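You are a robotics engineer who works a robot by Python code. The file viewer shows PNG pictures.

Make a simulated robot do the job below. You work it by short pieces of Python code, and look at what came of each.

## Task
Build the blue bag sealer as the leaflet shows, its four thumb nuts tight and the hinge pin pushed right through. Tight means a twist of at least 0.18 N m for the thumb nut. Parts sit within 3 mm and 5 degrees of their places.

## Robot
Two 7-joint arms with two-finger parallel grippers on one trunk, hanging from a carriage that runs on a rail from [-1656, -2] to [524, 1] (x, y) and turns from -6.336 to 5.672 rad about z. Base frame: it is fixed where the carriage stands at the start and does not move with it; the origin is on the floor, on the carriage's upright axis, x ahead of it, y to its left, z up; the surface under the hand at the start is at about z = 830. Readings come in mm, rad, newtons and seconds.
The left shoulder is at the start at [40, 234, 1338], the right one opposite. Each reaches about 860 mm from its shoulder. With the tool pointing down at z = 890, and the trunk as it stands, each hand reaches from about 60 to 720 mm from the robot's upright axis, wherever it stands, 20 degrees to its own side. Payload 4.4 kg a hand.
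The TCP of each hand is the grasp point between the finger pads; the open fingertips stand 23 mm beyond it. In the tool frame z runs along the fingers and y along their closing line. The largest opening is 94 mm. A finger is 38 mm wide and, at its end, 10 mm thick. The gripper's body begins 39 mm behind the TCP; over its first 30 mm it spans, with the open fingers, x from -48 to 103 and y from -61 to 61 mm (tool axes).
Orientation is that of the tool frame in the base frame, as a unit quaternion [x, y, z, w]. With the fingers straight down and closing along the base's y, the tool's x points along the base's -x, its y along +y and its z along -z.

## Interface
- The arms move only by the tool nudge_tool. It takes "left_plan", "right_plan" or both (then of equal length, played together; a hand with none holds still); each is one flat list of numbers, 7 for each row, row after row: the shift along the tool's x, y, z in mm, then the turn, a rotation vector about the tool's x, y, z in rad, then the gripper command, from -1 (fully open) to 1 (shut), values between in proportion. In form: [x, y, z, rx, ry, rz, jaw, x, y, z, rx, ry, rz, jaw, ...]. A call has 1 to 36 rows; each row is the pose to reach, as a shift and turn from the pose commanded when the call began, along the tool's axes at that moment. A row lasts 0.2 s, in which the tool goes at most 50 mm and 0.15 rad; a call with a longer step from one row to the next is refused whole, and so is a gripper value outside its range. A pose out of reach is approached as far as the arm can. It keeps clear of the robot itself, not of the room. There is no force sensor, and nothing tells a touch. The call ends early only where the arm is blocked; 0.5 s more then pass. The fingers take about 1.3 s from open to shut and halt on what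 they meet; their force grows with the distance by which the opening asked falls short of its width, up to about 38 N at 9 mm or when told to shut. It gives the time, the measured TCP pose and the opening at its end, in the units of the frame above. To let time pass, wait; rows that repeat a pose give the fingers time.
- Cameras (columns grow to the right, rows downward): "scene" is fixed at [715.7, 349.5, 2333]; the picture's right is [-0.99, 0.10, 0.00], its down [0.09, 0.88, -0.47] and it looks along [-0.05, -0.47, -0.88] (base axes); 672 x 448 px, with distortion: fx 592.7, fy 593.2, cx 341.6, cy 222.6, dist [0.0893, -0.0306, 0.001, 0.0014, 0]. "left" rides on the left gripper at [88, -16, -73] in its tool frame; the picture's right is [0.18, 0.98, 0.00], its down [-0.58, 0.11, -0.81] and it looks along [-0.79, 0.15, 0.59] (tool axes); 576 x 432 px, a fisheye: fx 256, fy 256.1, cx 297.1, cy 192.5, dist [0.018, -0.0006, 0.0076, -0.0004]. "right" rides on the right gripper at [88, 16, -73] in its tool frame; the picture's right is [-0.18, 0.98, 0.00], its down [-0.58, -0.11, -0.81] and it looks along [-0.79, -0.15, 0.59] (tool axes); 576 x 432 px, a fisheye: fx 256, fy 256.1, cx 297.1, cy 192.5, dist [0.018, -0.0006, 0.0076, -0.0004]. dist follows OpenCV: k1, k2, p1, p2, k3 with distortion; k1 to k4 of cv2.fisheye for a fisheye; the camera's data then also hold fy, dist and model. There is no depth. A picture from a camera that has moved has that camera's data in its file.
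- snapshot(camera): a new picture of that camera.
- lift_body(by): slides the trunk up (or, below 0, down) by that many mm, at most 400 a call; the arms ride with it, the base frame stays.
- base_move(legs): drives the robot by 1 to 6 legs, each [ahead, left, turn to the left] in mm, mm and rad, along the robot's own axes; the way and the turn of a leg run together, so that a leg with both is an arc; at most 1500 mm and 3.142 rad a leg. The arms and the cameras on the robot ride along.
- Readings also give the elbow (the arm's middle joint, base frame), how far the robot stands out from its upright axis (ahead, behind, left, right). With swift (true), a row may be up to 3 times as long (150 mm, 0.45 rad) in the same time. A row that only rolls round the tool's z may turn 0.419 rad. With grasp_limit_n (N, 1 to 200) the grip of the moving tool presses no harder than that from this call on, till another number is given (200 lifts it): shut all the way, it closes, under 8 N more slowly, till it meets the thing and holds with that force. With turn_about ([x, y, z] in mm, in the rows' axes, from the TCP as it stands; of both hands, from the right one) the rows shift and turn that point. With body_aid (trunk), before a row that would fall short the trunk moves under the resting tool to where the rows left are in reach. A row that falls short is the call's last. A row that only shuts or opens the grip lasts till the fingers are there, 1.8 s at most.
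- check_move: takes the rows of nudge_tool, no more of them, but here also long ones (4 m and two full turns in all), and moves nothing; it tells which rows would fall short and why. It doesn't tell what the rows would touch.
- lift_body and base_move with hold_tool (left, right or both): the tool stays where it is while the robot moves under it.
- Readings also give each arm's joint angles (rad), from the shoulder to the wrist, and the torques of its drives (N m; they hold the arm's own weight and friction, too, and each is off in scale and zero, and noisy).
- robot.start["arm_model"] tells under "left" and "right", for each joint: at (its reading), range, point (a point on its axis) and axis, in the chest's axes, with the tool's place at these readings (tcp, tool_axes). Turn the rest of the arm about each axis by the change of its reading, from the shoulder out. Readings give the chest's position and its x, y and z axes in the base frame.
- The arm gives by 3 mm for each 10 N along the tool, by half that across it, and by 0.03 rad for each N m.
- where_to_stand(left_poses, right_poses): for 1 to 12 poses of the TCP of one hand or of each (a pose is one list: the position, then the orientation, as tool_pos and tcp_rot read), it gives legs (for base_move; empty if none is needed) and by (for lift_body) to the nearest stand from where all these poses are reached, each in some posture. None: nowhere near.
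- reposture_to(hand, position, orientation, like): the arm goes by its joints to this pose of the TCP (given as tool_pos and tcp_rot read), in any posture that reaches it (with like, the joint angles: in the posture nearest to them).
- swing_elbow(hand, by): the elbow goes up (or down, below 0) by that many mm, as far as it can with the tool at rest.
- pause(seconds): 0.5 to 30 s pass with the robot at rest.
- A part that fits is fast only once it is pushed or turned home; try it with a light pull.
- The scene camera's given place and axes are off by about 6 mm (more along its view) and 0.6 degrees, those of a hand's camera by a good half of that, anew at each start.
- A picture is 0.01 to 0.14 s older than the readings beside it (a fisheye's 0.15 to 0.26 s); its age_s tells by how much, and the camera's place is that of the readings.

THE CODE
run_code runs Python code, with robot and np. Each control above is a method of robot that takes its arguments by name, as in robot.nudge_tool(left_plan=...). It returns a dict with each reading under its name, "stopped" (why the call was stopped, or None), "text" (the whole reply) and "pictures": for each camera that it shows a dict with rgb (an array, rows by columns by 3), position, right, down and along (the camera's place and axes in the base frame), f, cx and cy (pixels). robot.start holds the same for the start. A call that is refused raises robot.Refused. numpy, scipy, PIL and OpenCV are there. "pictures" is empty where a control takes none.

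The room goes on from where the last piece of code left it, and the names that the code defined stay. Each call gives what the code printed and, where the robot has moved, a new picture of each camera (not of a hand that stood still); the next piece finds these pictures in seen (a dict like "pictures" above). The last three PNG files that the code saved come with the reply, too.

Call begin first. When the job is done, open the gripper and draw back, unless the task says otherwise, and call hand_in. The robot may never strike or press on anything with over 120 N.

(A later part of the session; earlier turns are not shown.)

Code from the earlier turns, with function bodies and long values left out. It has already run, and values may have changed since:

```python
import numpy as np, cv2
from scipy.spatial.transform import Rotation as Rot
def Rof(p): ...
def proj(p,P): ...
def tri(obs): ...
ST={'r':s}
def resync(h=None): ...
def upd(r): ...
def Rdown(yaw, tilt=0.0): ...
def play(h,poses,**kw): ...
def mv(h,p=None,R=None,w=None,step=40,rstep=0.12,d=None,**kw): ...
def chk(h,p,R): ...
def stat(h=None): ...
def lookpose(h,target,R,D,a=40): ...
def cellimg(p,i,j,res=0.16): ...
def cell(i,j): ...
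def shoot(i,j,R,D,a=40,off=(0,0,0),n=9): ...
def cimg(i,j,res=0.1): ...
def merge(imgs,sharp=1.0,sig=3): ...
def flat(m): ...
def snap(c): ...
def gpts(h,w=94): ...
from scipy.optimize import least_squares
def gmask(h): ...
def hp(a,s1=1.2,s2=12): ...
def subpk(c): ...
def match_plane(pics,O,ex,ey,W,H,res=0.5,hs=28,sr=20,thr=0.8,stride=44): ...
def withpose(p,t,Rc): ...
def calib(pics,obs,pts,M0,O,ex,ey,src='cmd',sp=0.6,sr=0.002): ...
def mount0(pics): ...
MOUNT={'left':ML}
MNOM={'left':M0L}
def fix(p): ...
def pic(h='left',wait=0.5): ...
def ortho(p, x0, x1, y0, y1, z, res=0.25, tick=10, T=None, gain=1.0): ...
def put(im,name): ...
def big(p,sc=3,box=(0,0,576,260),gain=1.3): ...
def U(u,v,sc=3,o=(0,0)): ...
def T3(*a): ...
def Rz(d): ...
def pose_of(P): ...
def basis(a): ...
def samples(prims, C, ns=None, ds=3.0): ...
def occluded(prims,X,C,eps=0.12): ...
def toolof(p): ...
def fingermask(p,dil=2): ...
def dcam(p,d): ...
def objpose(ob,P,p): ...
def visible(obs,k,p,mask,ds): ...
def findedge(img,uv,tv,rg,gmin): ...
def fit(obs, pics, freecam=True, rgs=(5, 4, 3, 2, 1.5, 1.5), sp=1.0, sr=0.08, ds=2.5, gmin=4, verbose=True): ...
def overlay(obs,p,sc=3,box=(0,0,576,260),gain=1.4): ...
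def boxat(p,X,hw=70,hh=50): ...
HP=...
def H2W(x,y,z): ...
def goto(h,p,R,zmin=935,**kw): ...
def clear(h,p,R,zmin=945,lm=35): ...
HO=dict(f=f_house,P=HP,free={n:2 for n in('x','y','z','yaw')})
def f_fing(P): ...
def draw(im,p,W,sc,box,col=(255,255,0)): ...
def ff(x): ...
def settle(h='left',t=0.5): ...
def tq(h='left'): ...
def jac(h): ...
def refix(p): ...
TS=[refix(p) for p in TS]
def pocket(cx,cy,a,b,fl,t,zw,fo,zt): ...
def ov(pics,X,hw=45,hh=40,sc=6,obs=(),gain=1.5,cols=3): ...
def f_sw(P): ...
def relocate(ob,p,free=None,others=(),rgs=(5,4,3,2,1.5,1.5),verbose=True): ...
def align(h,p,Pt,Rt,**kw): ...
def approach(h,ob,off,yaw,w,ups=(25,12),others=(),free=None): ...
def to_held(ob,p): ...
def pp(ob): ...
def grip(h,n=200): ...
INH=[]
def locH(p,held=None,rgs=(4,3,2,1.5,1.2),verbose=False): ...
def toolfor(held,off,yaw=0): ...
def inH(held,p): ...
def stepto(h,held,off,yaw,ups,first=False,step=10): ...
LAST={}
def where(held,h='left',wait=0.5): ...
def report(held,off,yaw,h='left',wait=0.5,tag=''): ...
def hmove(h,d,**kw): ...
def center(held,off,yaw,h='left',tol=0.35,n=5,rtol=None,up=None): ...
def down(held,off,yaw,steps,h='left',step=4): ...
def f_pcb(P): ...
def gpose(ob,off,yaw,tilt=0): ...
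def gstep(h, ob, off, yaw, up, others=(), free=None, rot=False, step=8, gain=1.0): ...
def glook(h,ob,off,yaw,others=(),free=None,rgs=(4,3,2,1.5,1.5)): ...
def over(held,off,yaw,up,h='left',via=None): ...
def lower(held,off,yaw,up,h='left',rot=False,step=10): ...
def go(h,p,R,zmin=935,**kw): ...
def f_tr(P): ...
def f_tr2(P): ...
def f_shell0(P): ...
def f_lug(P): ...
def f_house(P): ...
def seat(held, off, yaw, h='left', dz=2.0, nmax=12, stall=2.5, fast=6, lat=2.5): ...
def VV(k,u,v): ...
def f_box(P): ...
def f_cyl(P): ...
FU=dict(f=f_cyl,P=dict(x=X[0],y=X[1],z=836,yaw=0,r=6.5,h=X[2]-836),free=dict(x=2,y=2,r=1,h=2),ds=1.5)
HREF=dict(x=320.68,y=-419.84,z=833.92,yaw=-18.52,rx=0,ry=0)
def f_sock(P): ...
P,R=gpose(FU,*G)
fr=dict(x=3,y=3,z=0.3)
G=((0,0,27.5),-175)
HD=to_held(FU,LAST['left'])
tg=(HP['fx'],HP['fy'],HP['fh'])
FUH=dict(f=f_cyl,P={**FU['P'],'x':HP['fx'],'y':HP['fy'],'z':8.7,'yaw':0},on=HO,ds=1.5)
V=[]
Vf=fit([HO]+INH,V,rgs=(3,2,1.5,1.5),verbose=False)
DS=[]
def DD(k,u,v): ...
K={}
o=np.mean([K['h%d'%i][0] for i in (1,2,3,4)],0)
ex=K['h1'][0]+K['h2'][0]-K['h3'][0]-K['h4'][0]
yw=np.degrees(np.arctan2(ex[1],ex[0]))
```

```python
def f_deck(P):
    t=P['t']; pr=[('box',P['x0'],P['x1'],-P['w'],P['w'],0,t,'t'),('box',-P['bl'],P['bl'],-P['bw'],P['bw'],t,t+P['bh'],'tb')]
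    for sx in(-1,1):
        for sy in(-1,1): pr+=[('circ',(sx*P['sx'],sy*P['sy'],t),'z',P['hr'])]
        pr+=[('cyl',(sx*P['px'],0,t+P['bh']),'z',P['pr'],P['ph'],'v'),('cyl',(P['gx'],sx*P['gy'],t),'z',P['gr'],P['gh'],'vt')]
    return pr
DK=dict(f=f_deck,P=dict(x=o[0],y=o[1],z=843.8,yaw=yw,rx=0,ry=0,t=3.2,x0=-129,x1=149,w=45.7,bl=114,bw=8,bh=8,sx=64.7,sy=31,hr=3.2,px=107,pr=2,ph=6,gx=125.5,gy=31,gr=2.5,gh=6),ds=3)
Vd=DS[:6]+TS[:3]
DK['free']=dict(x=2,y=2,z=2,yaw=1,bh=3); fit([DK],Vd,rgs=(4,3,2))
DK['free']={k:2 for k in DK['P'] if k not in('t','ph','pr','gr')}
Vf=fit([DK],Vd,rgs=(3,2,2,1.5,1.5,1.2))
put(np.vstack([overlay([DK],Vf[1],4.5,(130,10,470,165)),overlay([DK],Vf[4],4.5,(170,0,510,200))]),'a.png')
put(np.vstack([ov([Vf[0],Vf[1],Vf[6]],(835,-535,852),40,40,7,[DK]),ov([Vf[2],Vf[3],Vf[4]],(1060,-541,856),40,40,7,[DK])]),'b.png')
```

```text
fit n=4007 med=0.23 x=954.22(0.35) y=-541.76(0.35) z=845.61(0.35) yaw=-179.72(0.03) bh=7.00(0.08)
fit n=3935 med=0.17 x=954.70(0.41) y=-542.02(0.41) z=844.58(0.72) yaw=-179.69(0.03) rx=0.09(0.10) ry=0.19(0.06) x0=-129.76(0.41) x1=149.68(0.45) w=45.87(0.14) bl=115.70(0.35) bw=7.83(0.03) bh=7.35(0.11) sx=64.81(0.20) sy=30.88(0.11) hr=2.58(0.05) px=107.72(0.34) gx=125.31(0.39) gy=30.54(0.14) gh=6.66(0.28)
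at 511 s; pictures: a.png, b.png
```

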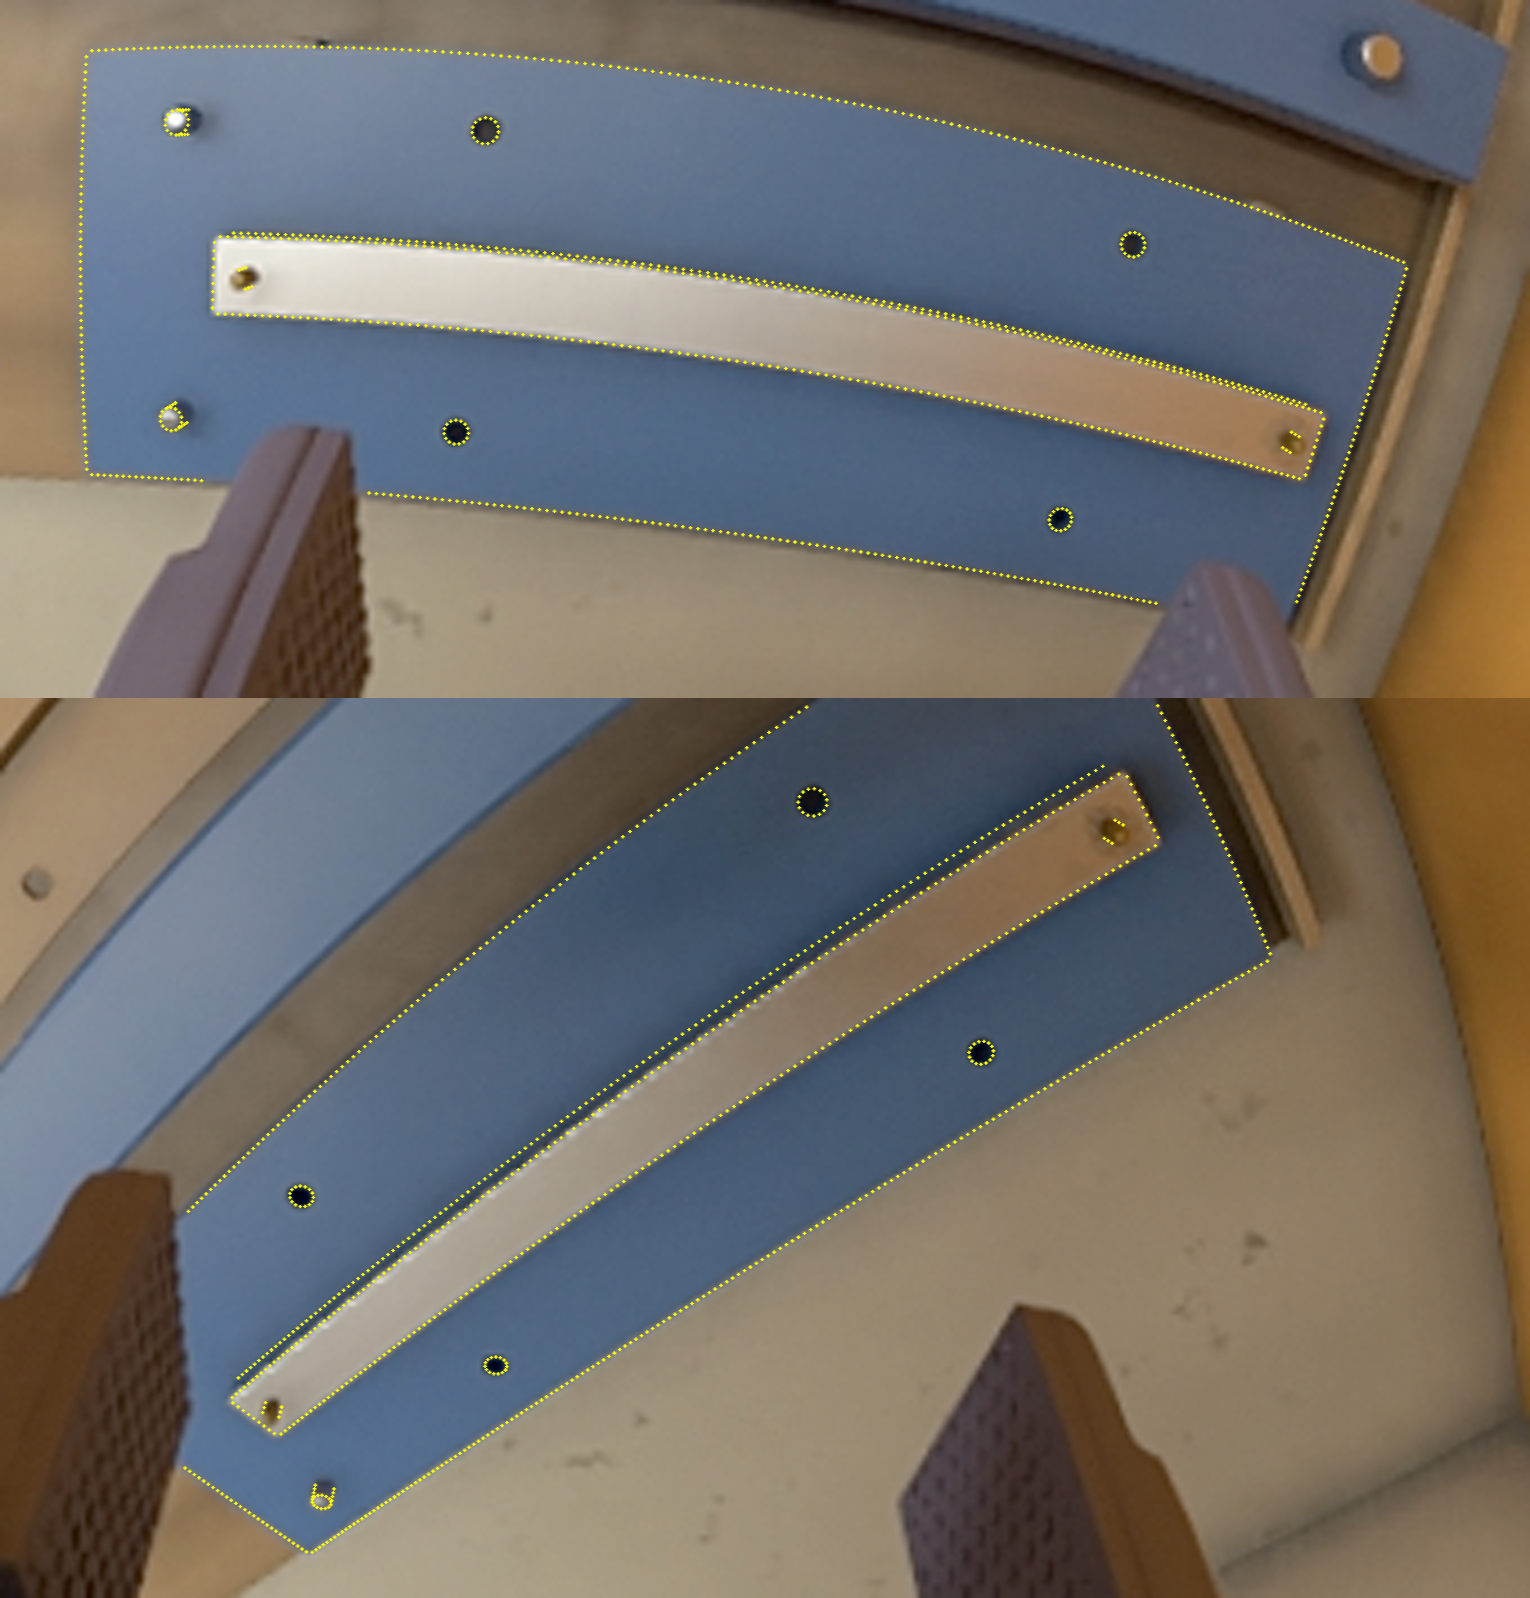

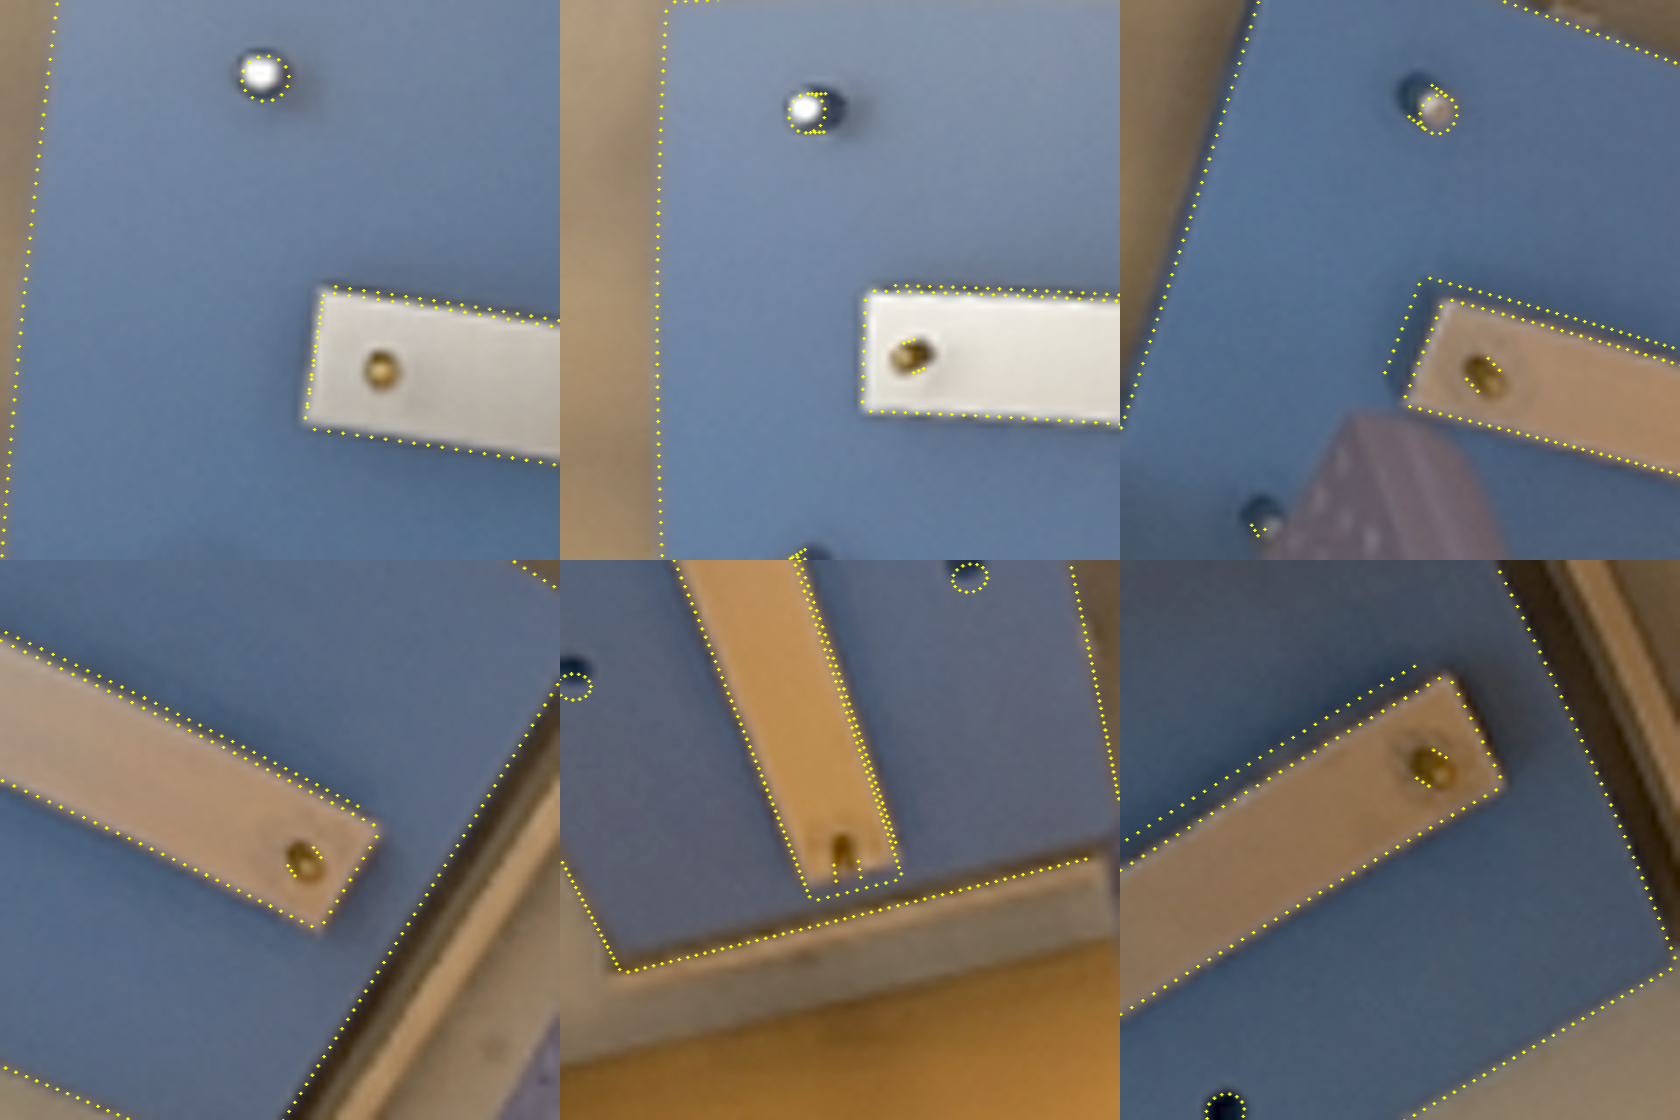

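```python
resync('right'); RC=[]
mv('right',[60,-300,1040],Rdown(-70))
for tg_,yaw,tl,D in (((-70,0,40),-50,-15,250),((-50,0,40),-20,-15,260),((-20,0,30),-25,5,250),((-20,0,30),-70,10,240),((0,0,30),-108,15,240),((-40,0,40),-130,0,240),((-70,0,45),-100,-20,230),((-80,0,45),-60,-20,230)):
    Rk=Rdown(yaw,tl); p=lookpose('right',H2W(*tg_),Rk,D,30)
    if goto('right',p,Rk,915):
        upd(robot.pause(seconds=0.5)); RC.append(snap('right')); print(len(RC),p,np.round(ST['r']['right_joint angles'],2),ST['r']['right_elbow'])
put(np.vstack([np.hstack([big(p,1.5) for p in RC[i:i+2]]) for i in range(0,len(RC)-1,2)]),'a.png')
put(big(RC[3],5,(130,80,470,230),1.6),'b.png')
```

```text
1 [ 213.58 -339.18 1003.48] [ 0.74  0.93 -1.15  2.44 -2.25  1.52 -2.5 ] [-123.5, -210.8, 1123.2]
2 [ 202.52 -370.49 1010.57] [ 1.36  1.   -1.78  2.3  -1.95  1.11 -3.01] [-140.7, -257.5, 1243.7]
3 [ 284.15 -398.28 1009.93] [ 1.44  0.57 -1.8   2.08 -1.78  1.44 -2.76] [-18.5, -361.1, 1244.5]
4 [ 304.73 -405.8  1001.94] [ 1.37  0.52 -1.72  1.96 -1.67  1.48 -2.06] [0.9, -368.5, 1225.5]
5 [ 324.07 -427.1  1001.95] [ 1.31  0.51 -1.64  1.84 -1.58  1.42 -1.52] [6.9, -369.7, 1203.9]
6 [ 306.26 -387.62 1008.77] [ 1.35  0.56 -1.71  2.12 -1.87  1.45 -0.87] [-15.6, -359.5, 1218.2]
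7 [ 270.4  -332.63  988.9 ] [ 1.37  0.6  -1.96  2.42 -2.37  1.55 -1.05] [-30.8, -352.1, 1219.5]
8 [ 215.39 -334.3   988.9 ] [ 1.53  0.88 -2.16  2.46 -2.46  1.1  -1.84] [-113.9, -293.1, 1268.3]
at 528 s; pictures: scene, right, a.png, b.png
```

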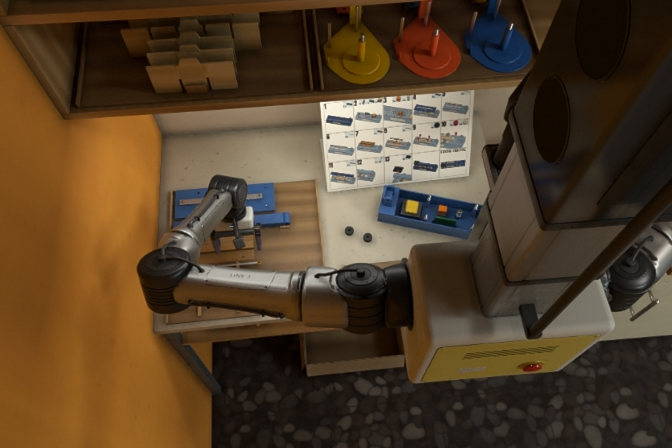

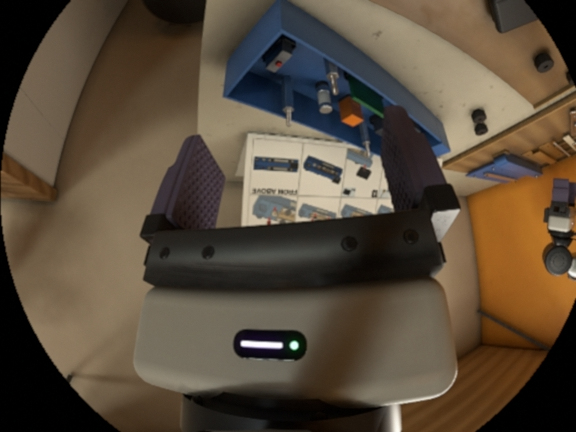

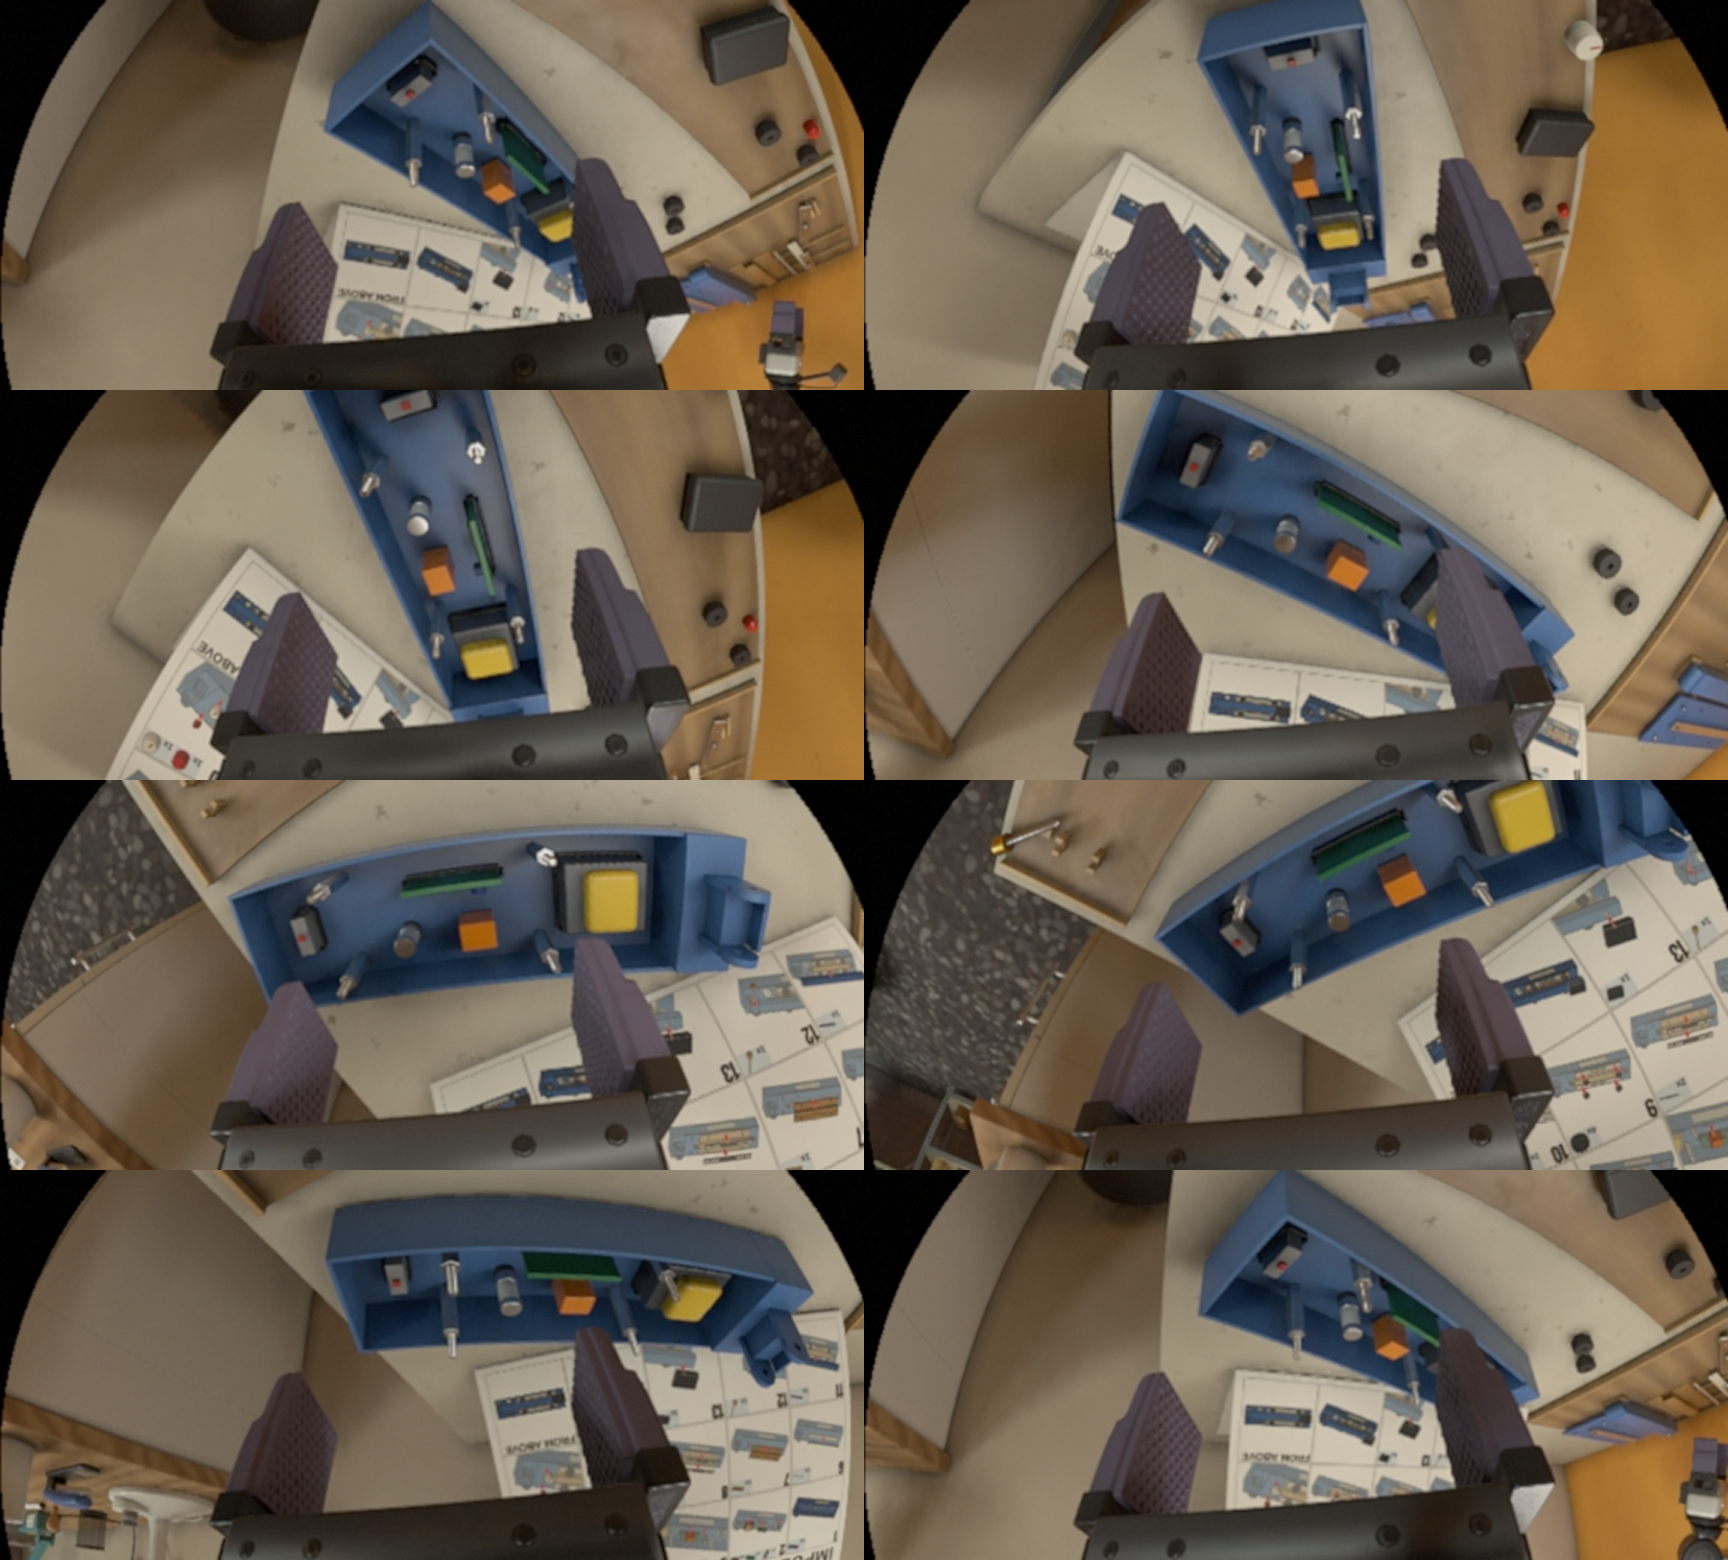

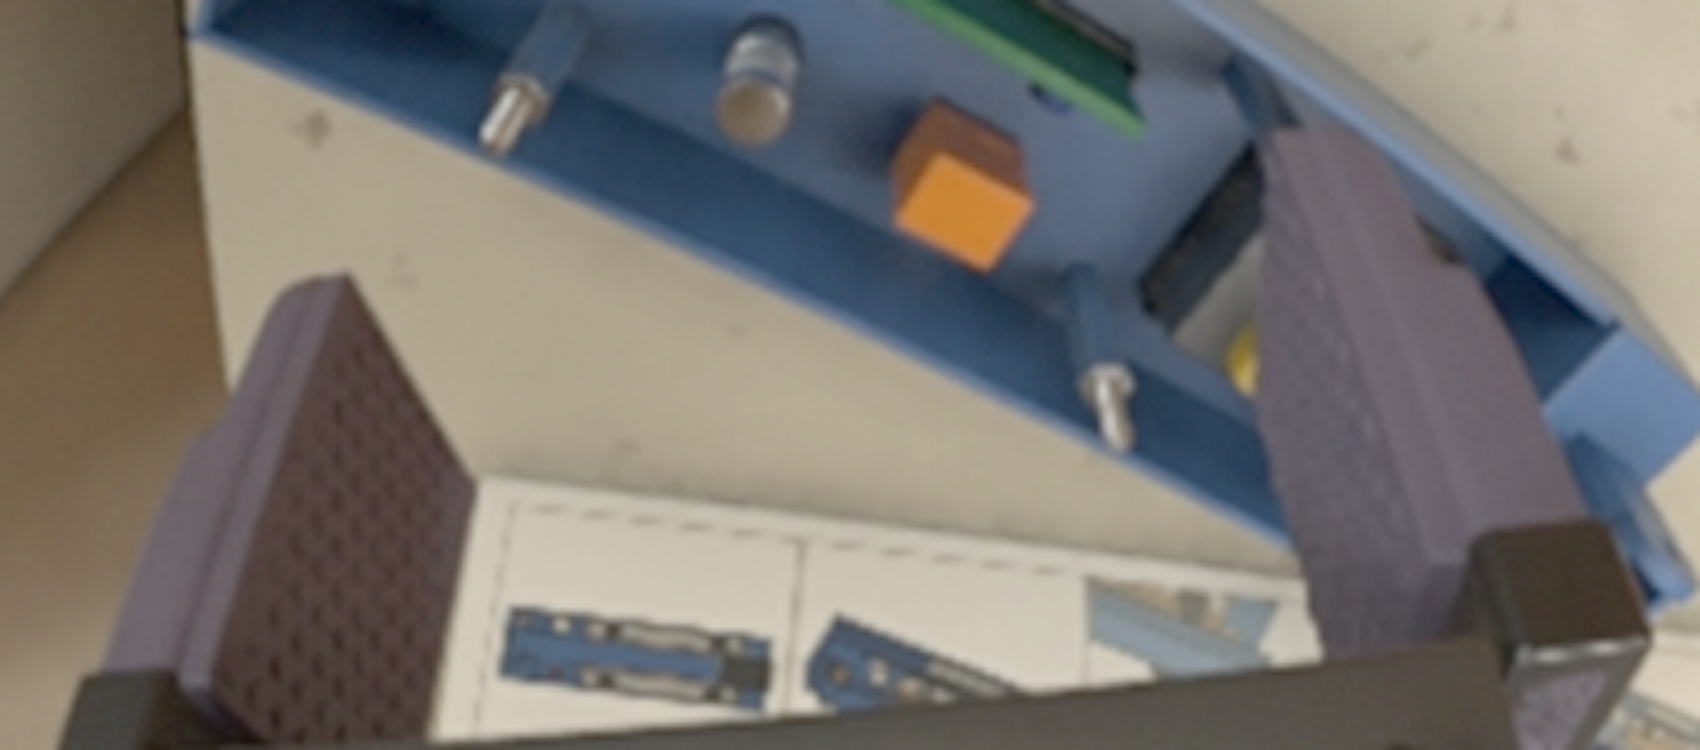

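```python
MNOM['right']=mount0(RC); MOUNT['right']=MNOM['right']; print(MNOM['right'][0])
RCf=[fix(p) for p in RC]
HP.update(HREF); HO['free']={}
allo=[HO]+[{**o,'free':{}} for o in INH]
Rf=fit(allo,RCf,rgs=(8,6,4,3,2,1.5,1.5),sp=4,sr=0.7,verbose=1,ds=3)
Ts=[];Rs=[]
for p in Rf:
    t,Rt=p['avg']; Ts.append(Rt.T@(p['position']-t)); Rs.append(Rt.T@Rof(p))
    print(Ts[-1],np.degrees(Rot.from_matrix(MNOM['right'][1].T@Rs[-1]).as_rotvec()))
Rm=Rot.from_matrix(Rs).mean().as_matrix()
ob=[(94,-1,'n',345,272),(94,-1,'f',476,484),(94,1,'n',1262,124),(94,1,'f',1256,392)]
def ff(x):
    c=withpose(RC[3],x[:3],Rm); e=[]
    for w,sy,k,u,v in ob:
        X={'n':(18.42,0,23),'f':(-18.42,0,23)}[k]+np.array([0,sy*(w/2+.45),0])
        e+=list(proj(c,X)[0]-U(u,v,5,(130,80)))
    return np.array(e)
r_=least_squares(ff,np.mean(Ts,0)); print(r_.x,r_.fun,np.mean(Ts,0))
MOUNT['right']=((np.mean(Ts,0)+r_.x)/2,Rm)
put(np.vstack([overlay(allo,Rf[6],3),overlay(allo,Rf[0],3)]),'a.png')
```

```text
[ 87.39  15.64 -72.43]
fit n=9935 med=0.27 
[ 90.38  18.01 -78.07] [ 0.23  0.27 -0.13]
[ 91.74  15.9  -77.24] [ 0.08  0.48 -0.05]
[ 91.37  16.55 -77.32] [ 0.11  0.53 -0.06]
[ 91.11  18.51 -77.48] [ 0.15  0.12 -0.29]
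[ 91.16  19.54 -76.89] [ 0.11  0.11 -0.5 ]
[ 91.78  18.92 -76.69] [ 0.07  0.08 -0.29]
[ 90.42  17.94 -76.27] [ 0.11  0.33 -0.21]
[ 91.83  16.9  -77.22] [ 0.06  0.36 -0.26]
[ 91.32  18.79 -77.84] [ 0.11 -0.99 -0.44  0.09  1.21  0.99 -1.32 -0.23] [ 91.22  17.78 -77.15]
at 528 s; pictures: a.png
```

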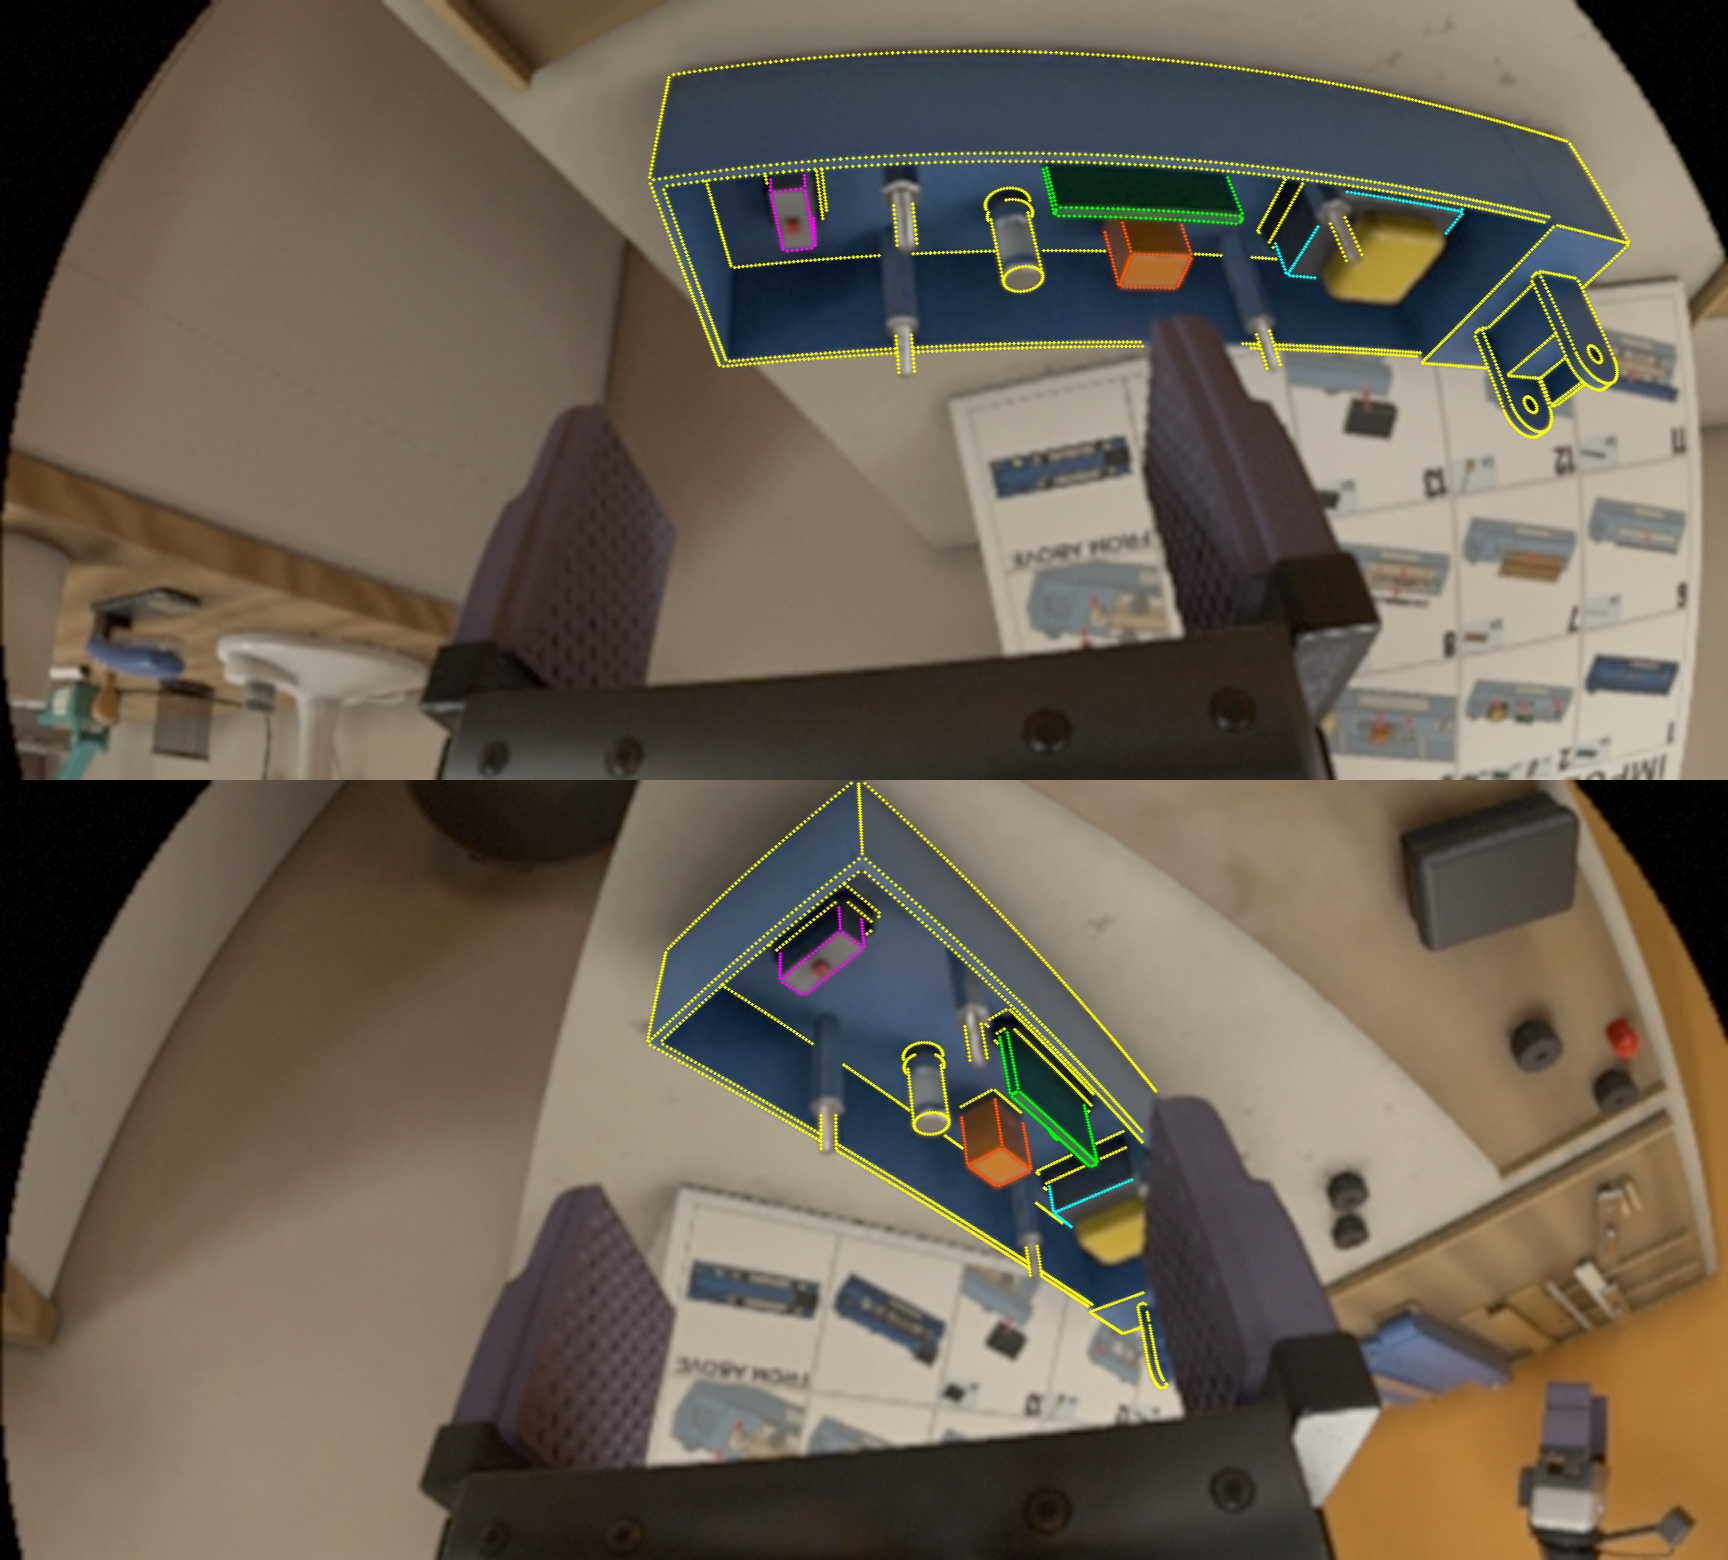

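```python
OBS=(np.array([172,-268,960.]),Rdown(-58,-28))
go('right',*OBS,zmin=895); stat('right')
pr_=pic('right'); put(overlay([HO],pr_,3),'b.png')
G=((7,0,DK['P']['t']+24.0),180); P,R=gpose(DK,*G); DK['P']['rx']=DK['P']['ry']=0
mv('left',[930,-480,960],Rdown(-45),w=30); go('left',P+[0,0,45],R,880)
fr=dict(x=2,y=2,z=1.5,yaw=1,rx=.2,ry=.2)
glook('left',DK,*G,free=fr); gstep('left',DK,*G,14,rot=True,free=fr); e=gstep('left',DK,*G,4,free=fr,step=6); stat('left')
put(overlay([DK],LAST['left'],3),'a.png')
```

```text
no reach right hand would fall short: row 2, 3 (row 2: joint 4 at its end (1 is at the shoulder); short by 29.0 mm and 0.052 rad; the last pose is in reach with the trunk moved by 50.0 mm; with body_aid the robot looks for a place from which the rows are in reach)
Traceback (most recent call last):
  File "code66", line 3, in <module>
    go('right',*OBS,zmin=895); stat('right')
    ~~^^^^^^^^^^^^^^^^^^^^^^^
  File "code44", line 3, in go
    if not goto(h,p,R,zmin,**kw): raise Exception('not moved')
                                  ^^^^^^^^^^^^^^^^^^^^^^^^^^^^
Exception: not moved
at 528 s; pictures: scene
```

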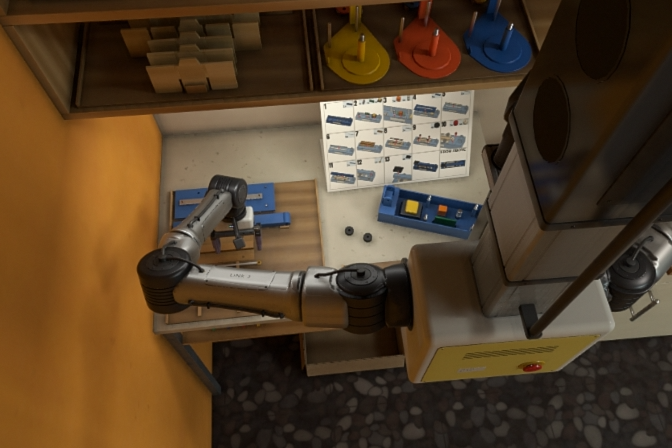

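```python
for P,yaw,tl in (((150,-305,935),-48,-25),((135,-320,935),-42,-22),((150,-300,925),-50,-18),((130,-330,945),-35,-25)):
    t=chk('right',P,Rdown(yaw,tl)); print(P,t[:150],clear('right',np.array(P,float),Rdown(yaw,tl),880))
    if t.startswith('every'): OBS=(np.array(P,float),Rdown(yaw,tl)); break
mv('right',OBS[0]+[0,0,40],OBS[1]); go('right',*OBS,zmin=880); stat('right')
pr_=pic('right'); put(overlay([HO],pr_,3),'b.png')
G=((7,0,DK['P']['t']+24.0),180); DK['P']['rx']=DK['P']['ry']=0; P,R=gpose(DK,*G)
mv('left',[930,-480,960],Rdown(-45),w=30); go('left',P+[0,0,45],R,880)
fr=dict(x=2,y=2,z=1.5,yaw=1,rx=.2,ry=.2)
glook('left',DK,*G,free=fr); gstep('left',DK,*G,14,rot=True,free=fr); e=gstep('left',DK,*G,4,free=fr,step=6); stat('left')
put(overlay([DK],LAST['left'],3),'a.png')
```

```text
(150, -305, 935) every row is in reach True
right p [ 149.5 -304.5  934.6] dp [-0.5  0.5 -0.4] drot(deg,base) [ 0.31 -0.51  0.51] w 93.6 q [1.24, 1.2, -2.08, 2.41, -2.66, 0.83, -2.3] elb [-181.1, -183.3, 1228.7]
tool err (x,y,up) [ 0.91  1.71 43.65] rot [ 0.33  0.01 -0.13] obj [955.84, -542.56, 844.43, -179.91, 0.07, 0.26] m-c [ 0.11 -2.19 -1.54]
tool err (x,y,up) [-0.06  0.03 14.11] rot [-0.    0.1   0.39] obj [954.71, -542.11, 844.21, -179.94, 0.09, 0.28] m-c [-0.97 -1.76 -1.65]
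tool err (x,y,up) [-0.43  0.14  3.77] rot [-0.04  0.1   0.33] obj [954.41, -542.94, 843.89, -179.88, 0.09, 0.22] m-c [-0.81 -2.74 -2.2 ]
left p [ 947.5 -542.8  875.3] dp [-1.05 -2.49 -1.72] drot(deg,base) [0.33 0.12 0.02] w 30.2 q [1.01, 0.97, -1.4, 0.98, 1.48, -1.14, 1.59] elb [920.8, -245.8, 1176.0]
at 537 s; pictures: scene, right, left, b.png, a.png
```

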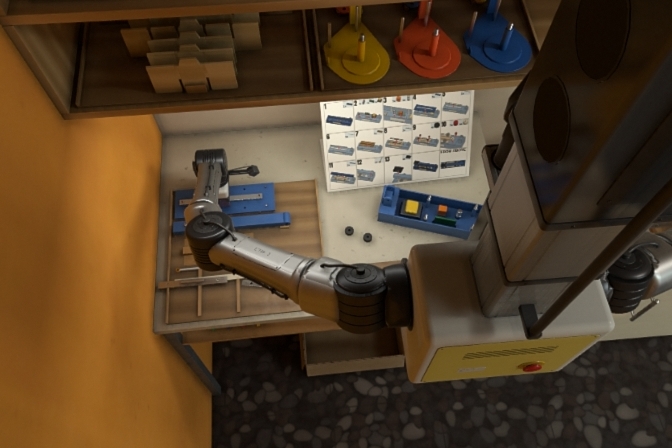

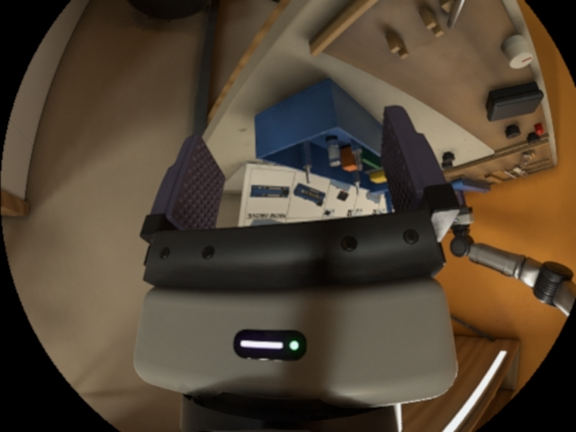

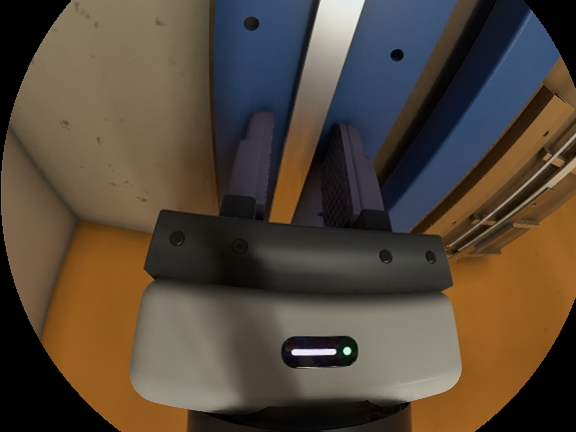

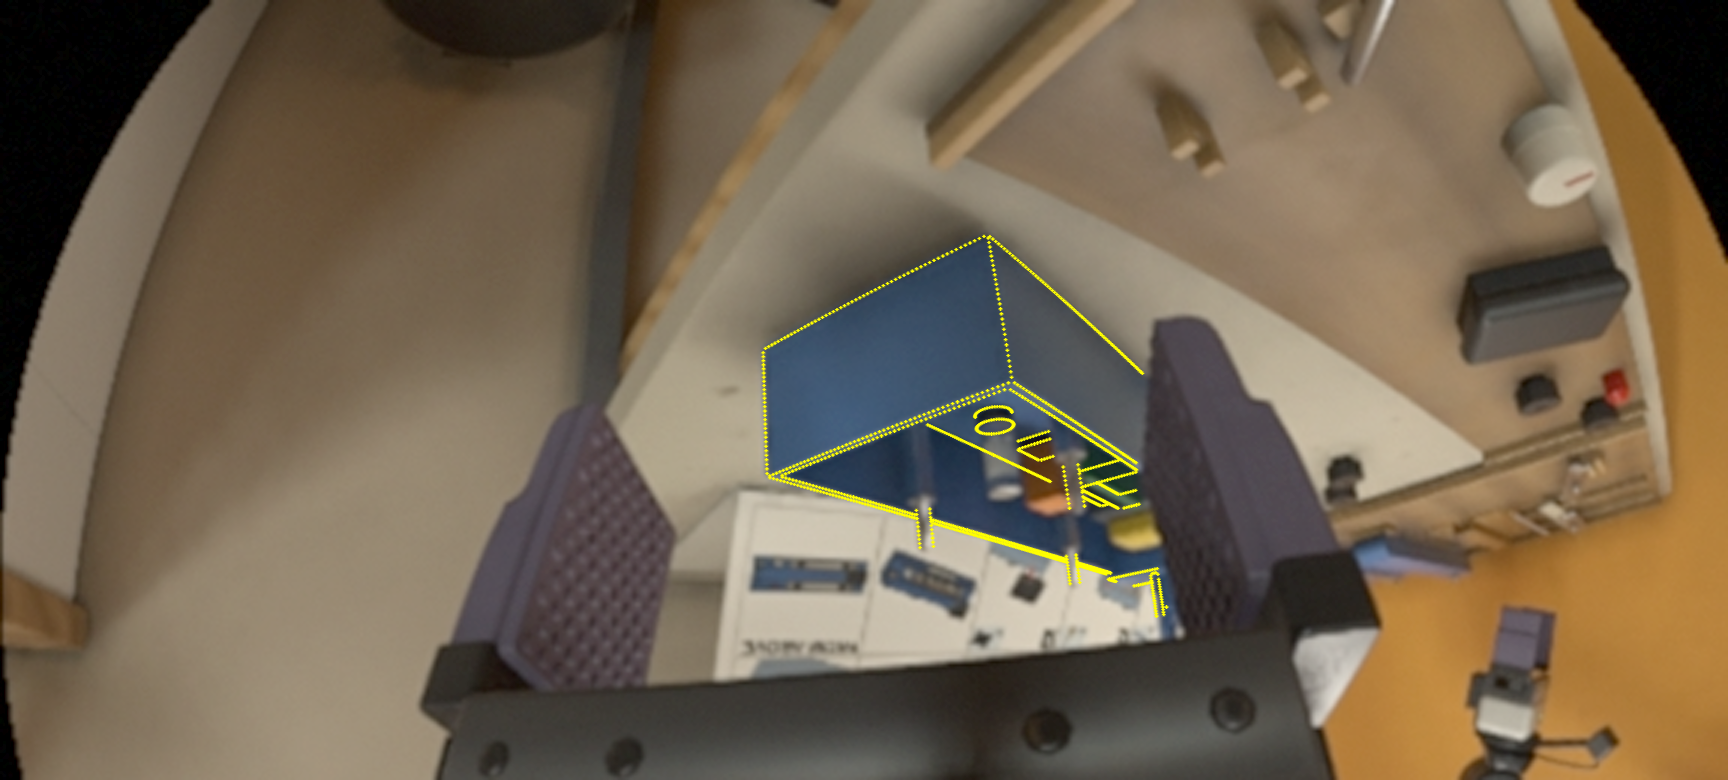

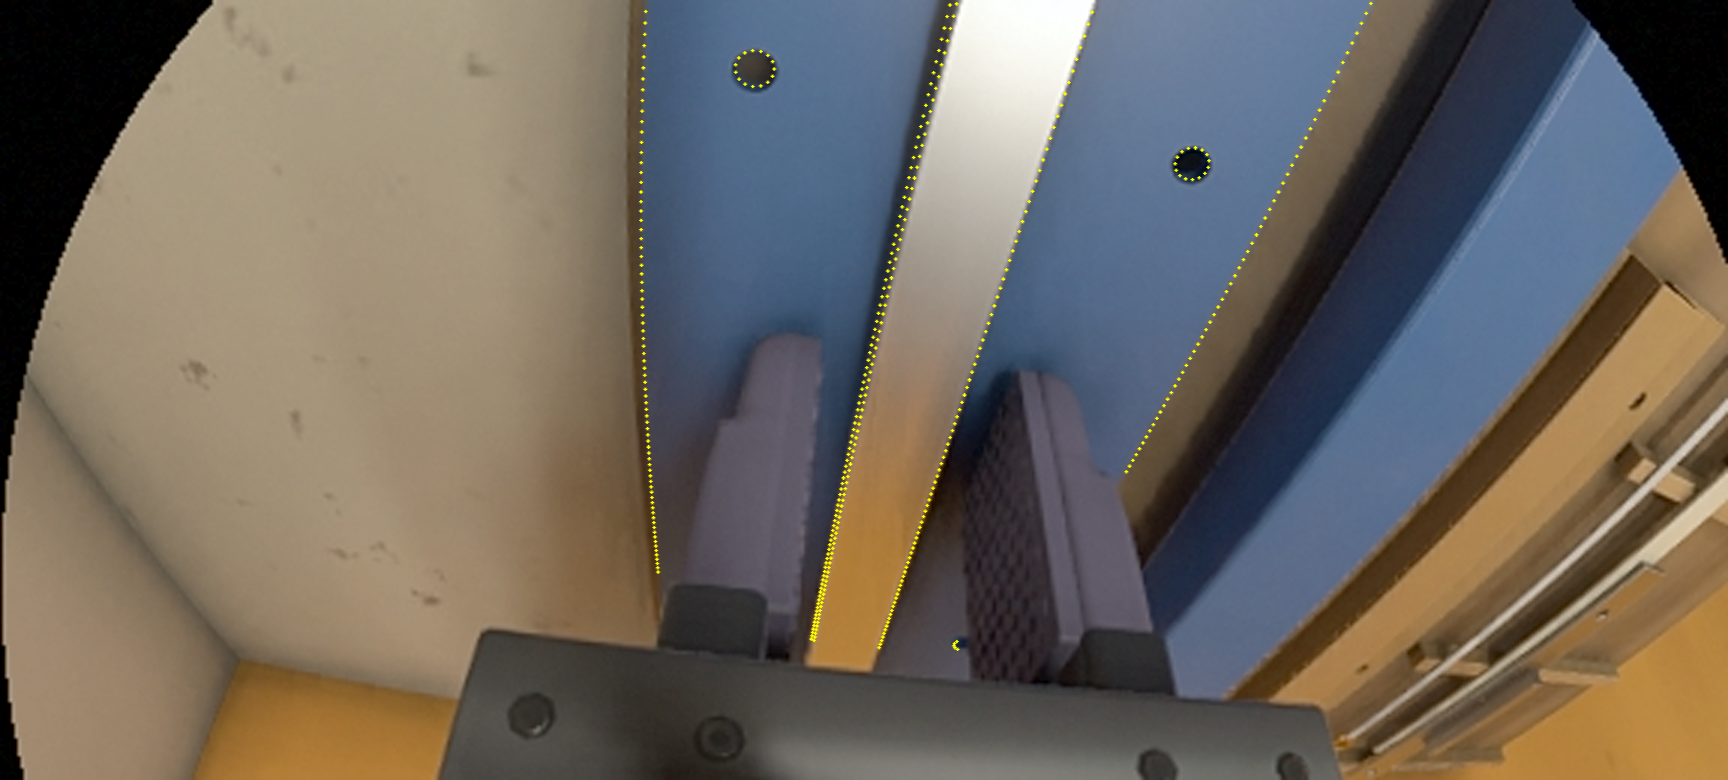

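```python
DK['P']['hr']=2.85
e=gstep('left',DK,*G,0,free=fr,step=3)
if e[2]>0.6: e=gstep('left',DK,*G,0,free=fr,step=3)
HD=to_held(DK,LAST['left']); print(pp(HD))
grip('left',200)
mv('left',d=[-2,0,12],step=4); mv('left',d=[-4,0,35],step=10)
HFR=dict(x=1.5,y=1,z=1.5,yaw=0.7,rx=1.5,ry=1.5)
p=pic(); relocate(HD,p,HFR,rgs=(3,2,1.5,1.5)); print(ST['r']['left_width']); stat('left')
put(overlay([HD],p,3),'a.png')
```

```text
tool err (x,y,up) [1.19 1.16 0.03] rot [-0.02  0.08  0.29] obj [955.42, -542.81, 843.01, -179.8, 0.04, 0.17] m-c [-0.96 -3.8  -3.03]
{'x': -8.31, 'y': -1.1, 'z': -27.2, 'yaw': -0.29, 'rx': 0.03, 'ry': 0.25}
width 15.1
fit n=156 med=0.19 x=-8.12(0.12) y=-0.13(0.05) z=-26.75(0.13) yaw=0.08(0.05) rx=-0.95(0.16) ry=0.02(0.14)
15.1
left p [ 941.7 -540.9  920. ] dp [-0.41 -0.73 -0.25] drot(deg,base) [0.33 0.12 0.02] w 15.1 q [1.06, 1.04, -1.38, 1.12, 1.45, -1.23, 1.66] elb [934.0, -233.1, 1197.3]
at 544 s; pictures: scene, left, a.png
```

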